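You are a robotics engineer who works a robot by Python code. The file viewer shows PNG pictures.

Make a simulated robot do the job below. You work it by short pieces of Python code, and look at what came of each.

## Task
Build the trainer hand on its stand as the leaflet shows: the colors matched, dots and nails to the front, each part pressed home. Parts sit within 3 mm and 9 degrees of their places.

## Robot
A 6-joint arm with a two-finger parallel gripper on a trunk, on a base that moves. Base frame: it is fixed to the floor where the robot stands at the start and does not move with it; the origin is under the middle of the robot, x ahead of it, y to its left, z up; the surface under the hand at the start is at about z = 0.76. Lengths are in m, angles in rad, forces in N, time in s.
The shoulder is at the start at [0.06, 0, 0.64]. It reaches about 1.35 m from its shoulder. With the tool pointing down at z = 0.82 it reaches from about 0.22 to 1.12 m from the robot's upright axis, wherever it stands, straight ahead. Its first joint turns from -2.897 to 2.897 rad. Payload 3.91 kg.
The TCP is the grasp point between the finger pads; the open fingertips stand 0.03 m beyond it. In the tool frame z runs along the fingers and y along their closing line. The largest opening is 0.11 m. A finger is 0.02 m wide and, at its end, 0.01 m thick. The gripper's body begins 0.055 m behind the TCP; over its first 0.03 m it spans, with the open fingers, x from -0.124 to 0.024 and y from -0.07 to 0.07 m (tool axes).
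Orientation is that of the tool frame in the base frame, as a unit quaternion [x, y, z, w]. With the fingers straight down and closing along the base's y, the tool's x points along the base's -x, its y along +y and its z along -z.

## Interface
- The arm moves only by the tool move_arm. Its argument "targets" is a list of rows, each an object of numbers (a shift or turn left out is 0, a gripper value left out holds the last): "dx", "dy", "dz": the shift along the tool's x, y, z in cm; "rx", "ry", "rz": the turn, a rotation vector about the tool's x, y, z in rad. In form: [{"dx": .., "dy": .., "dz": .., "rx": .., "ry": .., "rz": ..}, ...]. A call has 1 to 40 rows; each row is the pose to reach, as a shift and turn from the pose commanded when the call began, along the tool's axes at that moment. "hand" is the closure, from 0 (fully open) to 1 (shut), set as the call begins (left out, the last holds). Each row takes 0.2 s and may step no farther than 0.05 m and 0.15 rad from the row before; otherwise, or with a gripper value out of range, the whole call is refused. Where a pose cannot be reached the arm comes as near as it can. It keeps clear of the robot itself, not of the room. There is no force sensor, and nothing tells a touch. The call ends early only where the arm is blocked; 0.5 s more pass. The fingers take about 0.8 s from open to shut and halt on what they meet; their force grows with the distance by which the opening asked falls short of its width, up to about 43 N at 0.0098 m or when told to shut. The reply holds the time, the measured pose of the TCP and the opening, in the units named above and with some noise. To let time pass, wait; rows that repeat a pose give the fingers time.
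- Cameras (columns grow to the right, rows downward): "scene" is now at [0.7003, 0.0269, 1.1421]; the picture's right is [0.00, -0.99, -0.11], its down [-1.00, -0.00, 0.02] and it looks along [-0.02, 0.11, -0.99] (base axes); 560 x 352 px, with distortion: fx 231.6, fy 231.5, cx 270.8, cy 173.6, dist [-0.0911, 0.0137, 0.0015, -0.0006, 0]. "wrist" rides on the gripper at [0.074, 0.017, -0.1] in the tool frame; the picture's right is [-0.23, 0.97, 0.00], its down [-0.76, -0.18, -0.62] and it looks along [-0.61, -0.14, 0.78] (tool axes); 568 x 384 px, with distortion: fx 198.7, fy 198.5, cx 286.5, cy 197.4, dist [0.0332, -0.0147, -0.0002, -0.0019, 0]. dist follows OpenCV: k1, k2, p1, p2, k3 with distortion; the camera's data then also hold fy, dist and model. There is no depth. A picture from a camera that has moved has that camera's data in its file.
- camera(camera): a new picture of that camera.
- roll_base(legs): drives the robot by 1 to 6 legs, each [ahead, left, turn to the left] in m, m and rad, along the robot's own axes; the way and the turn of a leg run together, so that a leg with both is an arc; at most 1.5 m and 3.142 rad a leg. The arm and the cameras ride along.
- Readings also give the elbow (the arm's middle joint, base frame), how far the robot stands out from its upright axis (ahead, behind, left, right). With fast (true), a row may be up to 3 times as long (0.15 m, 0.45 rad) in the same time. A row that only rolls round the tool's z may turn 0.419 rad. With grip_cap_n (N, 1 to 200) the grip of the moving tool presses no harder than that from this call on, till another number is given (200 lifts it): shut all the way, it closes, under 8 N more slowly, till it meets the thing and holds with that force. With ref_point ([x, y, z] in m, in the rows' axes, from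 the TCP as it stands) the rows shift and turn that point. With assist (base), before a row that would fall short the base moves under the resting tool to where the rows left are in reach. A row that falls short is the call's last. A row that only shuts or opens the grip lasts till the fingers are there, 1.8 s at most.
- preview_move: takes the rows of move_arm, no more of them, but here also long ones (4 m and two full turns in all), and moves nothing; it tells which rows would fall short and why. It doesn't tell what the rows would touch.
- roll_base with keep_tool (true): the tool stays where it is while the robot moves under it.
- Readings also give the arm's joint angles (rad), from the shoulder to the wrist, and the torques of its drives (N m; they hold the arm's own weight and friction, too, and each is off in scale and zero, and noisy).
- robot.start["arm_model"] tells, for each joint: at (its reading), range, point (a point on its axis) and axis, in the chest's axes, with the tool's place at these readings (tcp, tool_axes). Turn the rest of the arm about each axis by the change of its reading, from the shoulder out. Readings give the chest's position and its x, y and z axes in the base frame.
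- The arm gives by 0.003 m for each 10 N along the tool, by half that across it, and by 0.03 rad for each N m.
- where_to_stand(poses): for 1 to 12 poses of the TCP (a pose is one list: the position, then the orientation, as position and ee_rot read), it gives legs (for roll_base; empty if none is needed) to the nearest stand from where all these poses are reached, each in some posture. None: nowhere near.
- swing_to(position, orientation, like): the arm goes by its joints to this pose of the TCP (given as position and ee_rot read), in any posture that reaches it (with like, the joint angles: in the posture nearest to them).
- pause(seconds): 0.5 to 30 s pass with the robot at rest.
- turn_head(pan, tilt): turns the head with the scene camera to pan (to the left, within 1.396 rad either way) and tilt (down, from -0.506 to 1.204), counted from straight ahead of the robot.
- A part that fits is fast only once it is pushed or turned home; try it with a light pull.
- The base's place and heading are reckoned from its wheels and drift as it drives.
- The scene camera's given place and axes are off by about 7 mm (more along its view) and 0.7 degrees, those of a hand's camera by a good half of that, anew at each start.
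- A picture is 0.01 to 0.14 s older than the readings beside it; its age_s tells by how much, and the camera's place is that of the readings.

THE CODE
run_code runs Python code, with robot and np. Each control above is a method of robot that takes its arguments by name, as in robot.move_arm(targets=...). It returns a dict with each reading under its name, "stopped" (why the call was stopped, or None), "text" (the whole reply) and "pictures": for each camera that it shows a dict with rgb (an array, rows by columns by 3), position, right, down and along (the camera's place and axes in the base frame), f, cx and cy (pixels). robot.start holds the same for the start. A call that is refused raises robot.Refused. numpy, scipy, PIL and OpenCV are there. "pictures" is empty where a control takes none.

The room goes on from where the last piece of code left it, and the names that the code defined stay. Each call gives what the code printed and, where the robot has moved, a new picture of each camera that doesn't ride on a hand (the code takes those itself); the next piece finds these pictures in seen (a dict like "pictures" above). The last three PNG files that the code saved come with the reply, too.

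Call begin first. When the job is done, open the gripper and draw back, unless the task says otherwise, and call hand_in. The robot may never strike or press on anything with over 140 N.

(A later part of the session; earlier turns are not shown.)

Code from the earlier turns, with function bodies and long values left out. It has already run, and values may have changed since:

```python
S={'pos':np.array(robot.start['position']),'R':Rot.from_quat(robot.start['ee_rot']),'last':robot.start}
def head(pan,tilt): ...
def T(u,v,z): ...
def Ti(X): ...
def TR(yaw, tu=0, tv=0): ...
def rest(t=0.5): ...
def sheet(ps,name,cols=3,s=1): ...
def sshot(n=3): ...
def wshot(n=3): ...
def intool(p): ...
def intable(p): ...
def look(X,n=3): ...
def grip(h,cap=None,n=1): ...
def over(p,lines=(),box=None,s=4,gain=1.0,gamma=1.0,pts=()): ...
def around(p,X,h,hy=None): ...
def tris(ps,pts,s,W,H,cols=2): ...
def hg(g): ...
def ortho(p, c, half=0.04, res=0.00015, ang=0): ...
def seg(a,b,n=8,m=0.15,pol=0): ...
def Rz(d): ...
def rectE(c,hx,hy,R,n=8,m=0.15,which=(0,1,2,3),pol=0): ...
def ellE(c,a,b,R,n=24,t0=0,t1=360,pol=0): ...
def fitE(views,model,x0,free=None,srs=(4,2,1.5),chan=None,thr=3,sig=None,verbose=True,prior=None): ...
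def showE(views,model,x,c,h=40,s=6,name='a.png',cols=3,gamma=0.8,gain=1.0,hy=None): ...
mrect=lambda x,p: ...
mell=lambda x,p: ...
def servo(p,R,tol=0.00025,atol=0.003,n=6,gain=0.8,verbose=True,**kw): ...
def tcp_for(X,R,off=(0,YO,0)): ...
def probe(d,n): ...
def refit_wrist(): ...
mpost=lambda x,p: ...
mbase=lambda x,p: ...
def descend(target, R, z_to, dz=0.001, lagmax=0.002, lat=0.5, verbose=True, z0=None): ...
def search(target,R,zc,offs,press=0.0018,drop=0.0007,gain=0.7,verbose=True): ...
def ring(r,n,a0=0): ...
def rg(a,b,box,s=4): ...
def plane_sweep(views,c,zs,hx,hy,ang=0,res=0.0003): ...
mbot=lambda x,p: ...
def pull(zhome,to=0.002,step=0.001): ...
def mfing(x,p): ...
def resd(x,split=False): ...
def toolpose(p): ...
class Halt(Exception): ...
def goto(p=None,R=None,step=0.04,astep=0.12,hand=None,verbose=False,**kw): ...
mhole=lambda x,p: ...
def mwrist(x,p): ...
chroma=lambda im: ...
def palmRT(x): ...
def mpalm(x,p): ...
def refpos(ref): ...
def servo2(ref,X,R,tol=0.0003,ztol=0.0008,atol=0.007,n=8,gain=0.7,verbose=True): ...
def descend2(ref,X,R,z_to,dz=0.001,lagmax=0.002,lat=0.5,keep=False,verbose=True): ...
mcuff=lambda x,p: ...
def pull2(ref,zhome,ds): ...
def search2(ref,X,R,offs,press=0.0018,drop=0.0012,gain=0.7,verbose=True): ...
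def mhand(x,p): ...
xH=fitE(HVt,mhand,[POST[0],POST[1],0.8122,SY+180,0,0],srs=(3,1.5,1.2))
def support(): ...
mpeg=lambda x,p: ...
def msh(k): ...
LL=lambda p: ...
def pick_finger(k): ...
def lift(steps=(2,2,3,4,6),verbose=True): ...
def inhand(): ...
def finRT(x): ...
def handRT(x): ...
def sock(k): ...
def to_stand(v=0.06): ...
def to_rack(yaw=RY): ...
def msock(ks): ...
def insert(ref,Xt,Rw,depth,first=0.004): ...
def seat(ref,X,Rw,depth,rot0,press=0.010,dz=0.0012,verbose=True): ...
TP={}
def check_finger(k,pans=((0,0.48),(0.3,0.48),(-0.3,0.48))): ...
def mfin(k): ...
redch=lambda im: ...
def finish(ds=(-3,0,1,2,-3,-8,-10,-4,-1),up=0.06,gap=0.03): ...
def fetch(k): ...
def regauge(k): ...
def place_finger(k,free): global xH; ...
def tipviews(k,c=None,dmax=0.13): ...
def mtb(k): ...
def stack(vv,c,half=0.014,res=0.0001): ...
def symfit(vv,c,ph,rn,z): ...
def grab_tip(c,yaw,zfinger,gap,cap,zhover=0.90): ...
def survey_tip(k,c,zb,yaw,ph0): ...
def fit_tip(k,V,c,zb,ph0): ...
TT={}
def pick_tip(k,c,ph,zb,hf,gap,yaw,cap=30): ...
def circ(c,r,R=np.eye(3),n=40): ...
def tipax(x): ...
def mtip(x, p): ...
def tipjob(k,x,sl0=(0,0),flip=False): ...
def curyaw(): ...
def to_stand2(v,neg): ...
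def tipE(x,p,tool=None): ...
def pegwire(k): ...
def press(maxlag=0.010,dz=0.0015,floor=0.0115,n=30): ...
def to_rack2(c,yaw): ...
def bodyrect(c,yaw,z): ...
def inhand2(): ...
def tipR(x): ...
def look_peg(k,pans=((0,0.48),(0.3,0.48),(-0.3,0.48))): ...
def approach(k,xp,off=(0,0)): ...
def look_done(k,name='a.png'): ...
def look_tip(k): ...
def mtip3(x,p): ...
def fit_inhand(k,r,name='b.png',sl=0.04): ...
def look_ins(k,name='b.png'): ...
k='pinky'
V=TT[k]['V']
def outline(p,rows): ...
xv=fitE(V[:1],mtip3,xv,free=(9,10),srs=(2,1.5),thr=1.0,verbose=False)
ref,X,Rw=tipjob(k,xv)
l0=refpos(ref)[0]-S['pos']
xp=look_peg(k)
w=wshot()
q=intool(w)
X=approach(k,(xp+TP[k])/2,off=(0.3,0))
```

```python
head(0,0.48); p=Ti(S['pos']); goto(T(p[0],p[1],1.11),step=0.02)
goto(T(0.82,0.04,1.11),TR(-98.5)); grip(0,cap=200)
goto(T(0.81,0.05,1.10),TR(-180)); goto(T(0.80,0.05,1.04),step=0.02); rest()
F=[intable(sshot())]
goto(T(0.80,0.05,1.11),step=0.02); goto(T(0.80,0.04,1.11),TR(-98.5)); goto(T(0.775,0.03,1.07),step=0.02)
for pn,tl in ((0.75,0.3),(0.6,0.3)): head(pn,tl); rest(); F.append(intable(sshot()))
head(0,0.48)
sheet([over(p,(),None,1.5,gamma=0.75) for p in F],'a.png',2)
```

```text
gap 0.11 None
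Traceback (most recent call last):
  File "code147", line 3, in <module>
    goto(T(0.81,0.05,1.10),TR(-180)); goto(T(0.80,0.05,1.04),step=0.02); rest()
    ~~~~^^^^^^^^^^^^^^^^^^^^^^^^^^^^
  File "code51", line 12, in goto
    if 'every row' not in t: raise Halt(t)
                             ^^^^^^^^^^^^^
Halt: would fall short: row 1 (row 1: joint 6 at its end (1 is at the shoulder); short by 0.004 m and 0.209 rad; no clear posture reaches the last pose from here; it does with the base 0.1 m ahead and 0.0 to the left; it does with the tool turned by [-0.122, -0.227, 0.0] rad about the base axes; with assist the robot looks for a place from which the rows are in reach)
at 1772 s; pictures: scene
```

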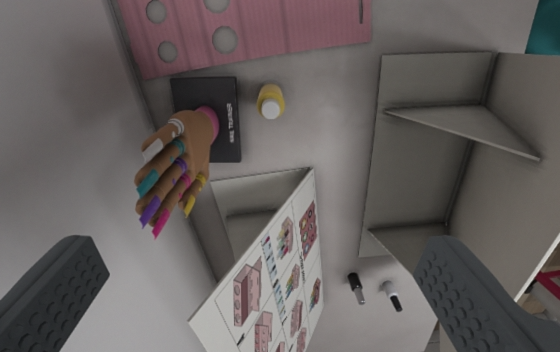

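```python
goto(T(0.775,0.05,1.11),step=0.02); goto(T(0.775,0.05,1.045),step=0.02); rest()
F=[]
for pn,tl in ((0.55,0.40),(0.8,0.40)): head(pn,tl); rest(); F.append(intable(sshot(5)))
head(0,0.48); goto(T(0.775,0.05,1.12),step=0.02)
fr=Rz(xH[3]+90)[:,0]; L=[]; P=[]
for kk,r in (('thumb',0.0088),('index',0.0079),('mid',0.0082),('ring',0.0077),('pinky',0.007)):
    sh=TP[kk][:3]-[0,0,0.0087]
    L+=[e[0] for e in ellE(sh,r,r,np.eye(3),12,xH[3]+90-60,xH[3]+90+60)]; P.append(sh+[0,0,0.0412]+fr*(r+0.001))
c=np.array([0.923,0.07,0.91])
def rot90(d): return dict(rgb=np.ascontiguousarray(np.rot90(d['rgb'],-1)))
sheet([rot90(over(F[0],(),around(F[0],c,150,100),3.5,gamma=0.7)),rot90(over(F[0],L,around(F[0],c,150,100),3.5,gamma=0.7,pts=P))],'a.png',2)
sheet([rot90(over(F[1],(),None,2,gamma=0.7))],'b.png',1)
```

```text
at 1782 s; pictures: scene, a.png, b.png
```

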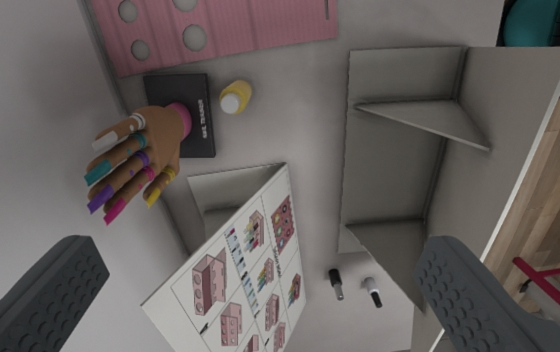

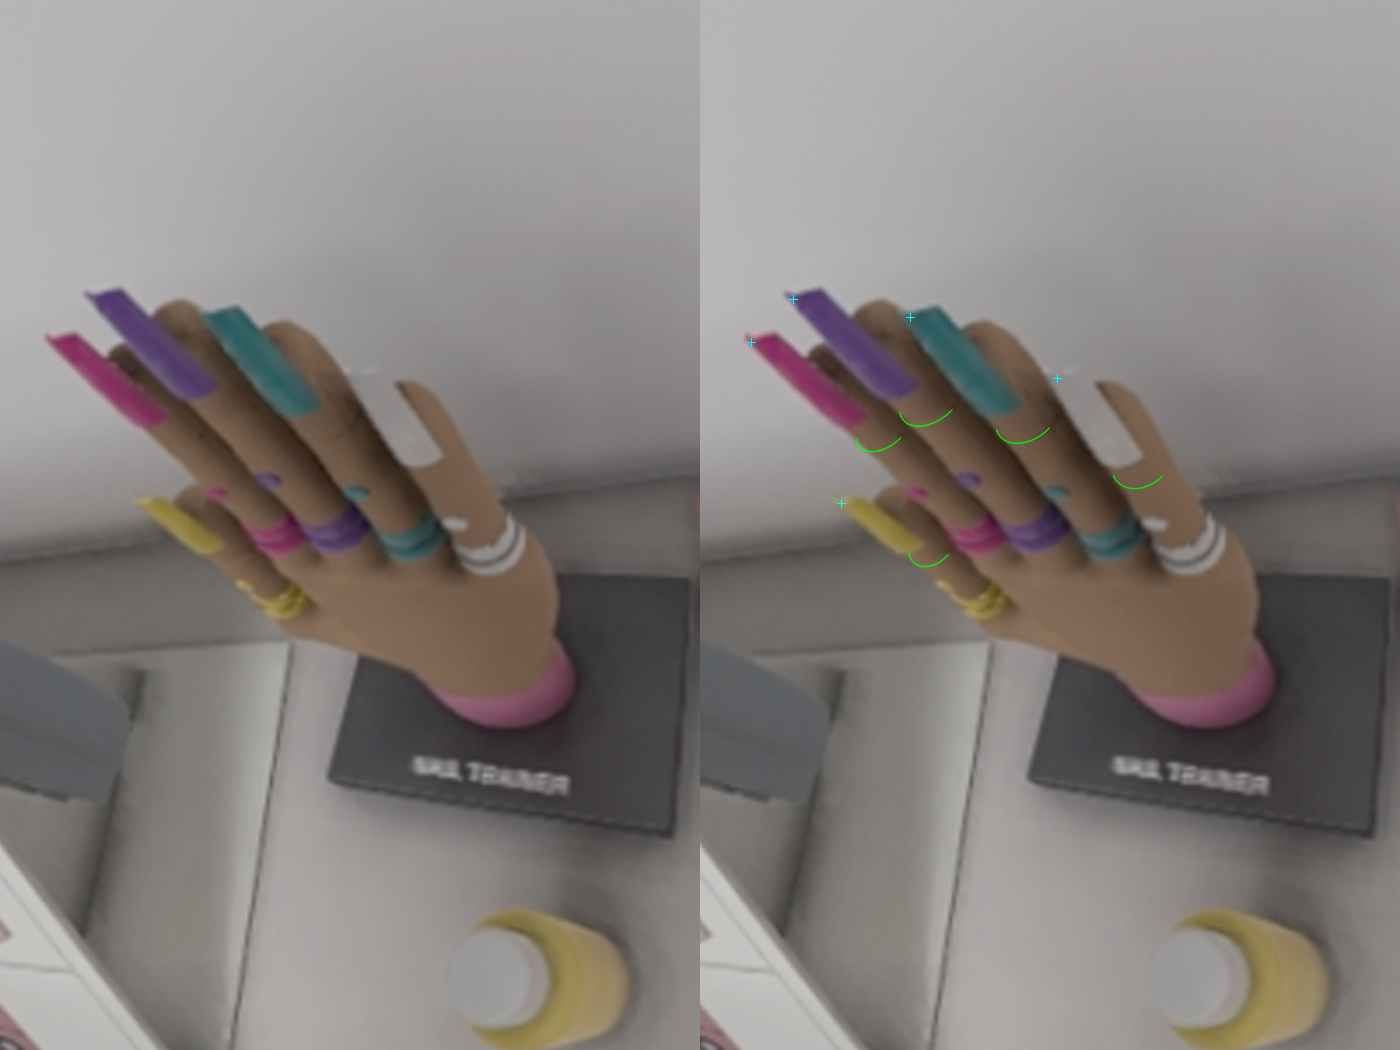

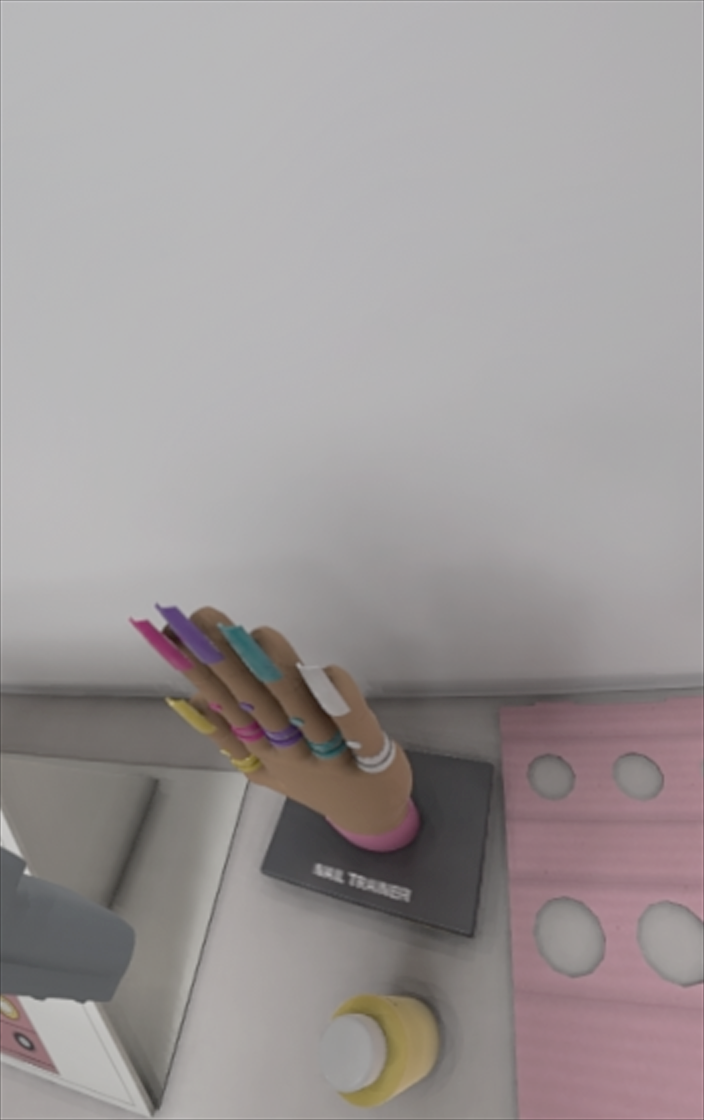

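```python
goto(T(0.775,0.03,1.16),step=0.03); goto(T(0.66,-0.22,1.18),step=0.03); rest(2)
O=[]
for pn,tl in ((0,0.48),(0.5,0.48)): head(pn,tl); rest(); O.append(sshot())
head(0,0.3); O.append(wshot())
sheet([over(p,(),None,1.5,gamma=0.8) for p in O],'a.png',2); print(S['last']['text'])
```

```text
clock: 1792.4
position: [0.6973, -0.0103, 1.182]
ee_rot: [0.65, 0.76, 0.001, 0.001]
finger_gap: 0.11
joint angles: [0.016, 0.103, 0.0, 1.246, -0.002, 1.785, 1.398]
joint torques: [1.0, -30.89, -0.47, -20.72, -0.21, -0.14, -0.18]
elbow: [0.1683, -0.0007, 1.2267]
robot x, y, heading: [-0.0022, -0.0032, -0.004]
stands out: [0.767, 0.305, 0.305, 0.305]
chest position: [0.0626, 0.0004, 0.6389]
chest axes: [[1.0, 0.0, -0.0034], [0.0, 1.0, 0.0], [0.0034, 0.0, 1.0]]
head pan, tilt: [0.002, 0.302]
at 1792 s; pictures: scene, a.png
```

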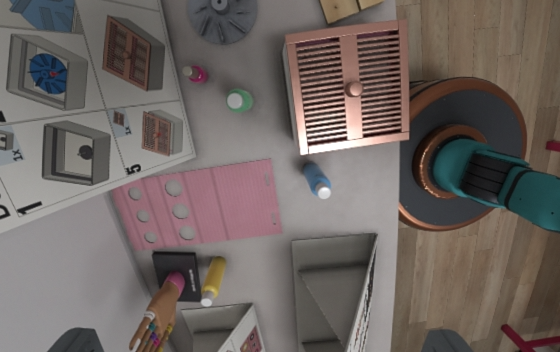

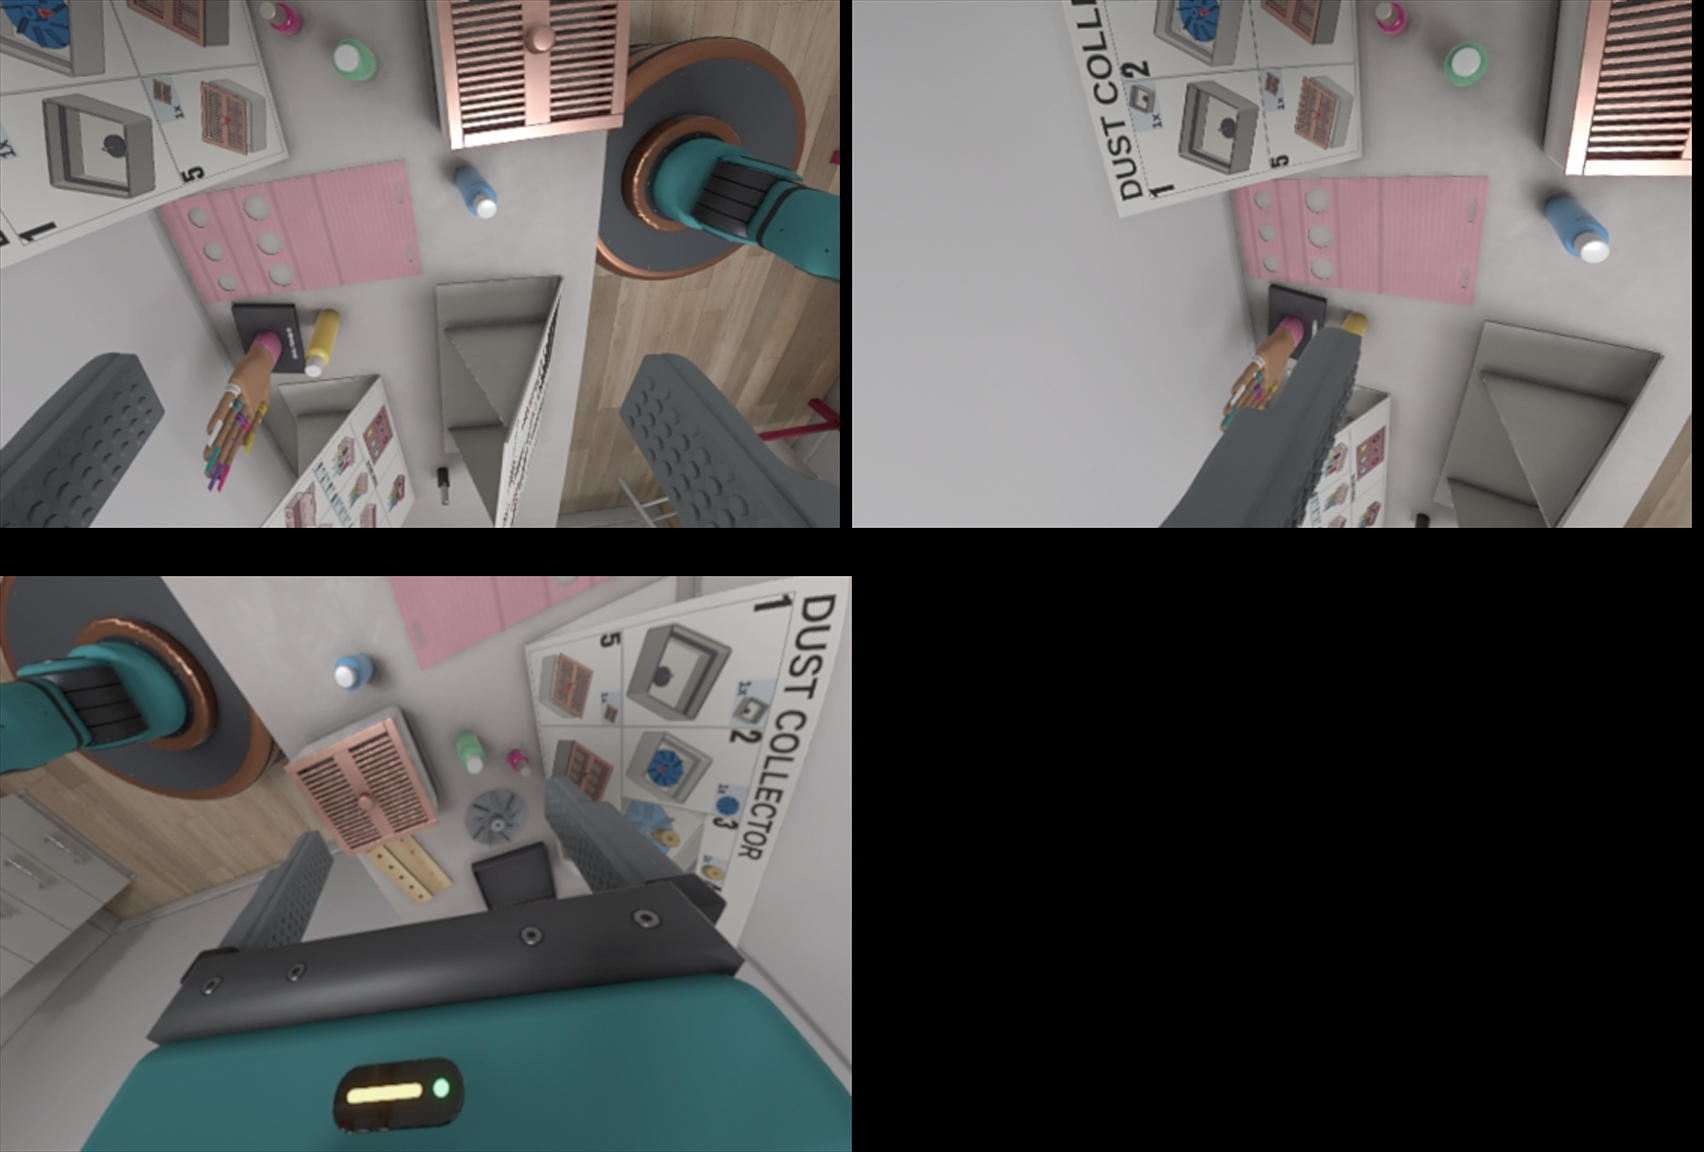

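Request:
hand_in()

```text
Handed in.
```

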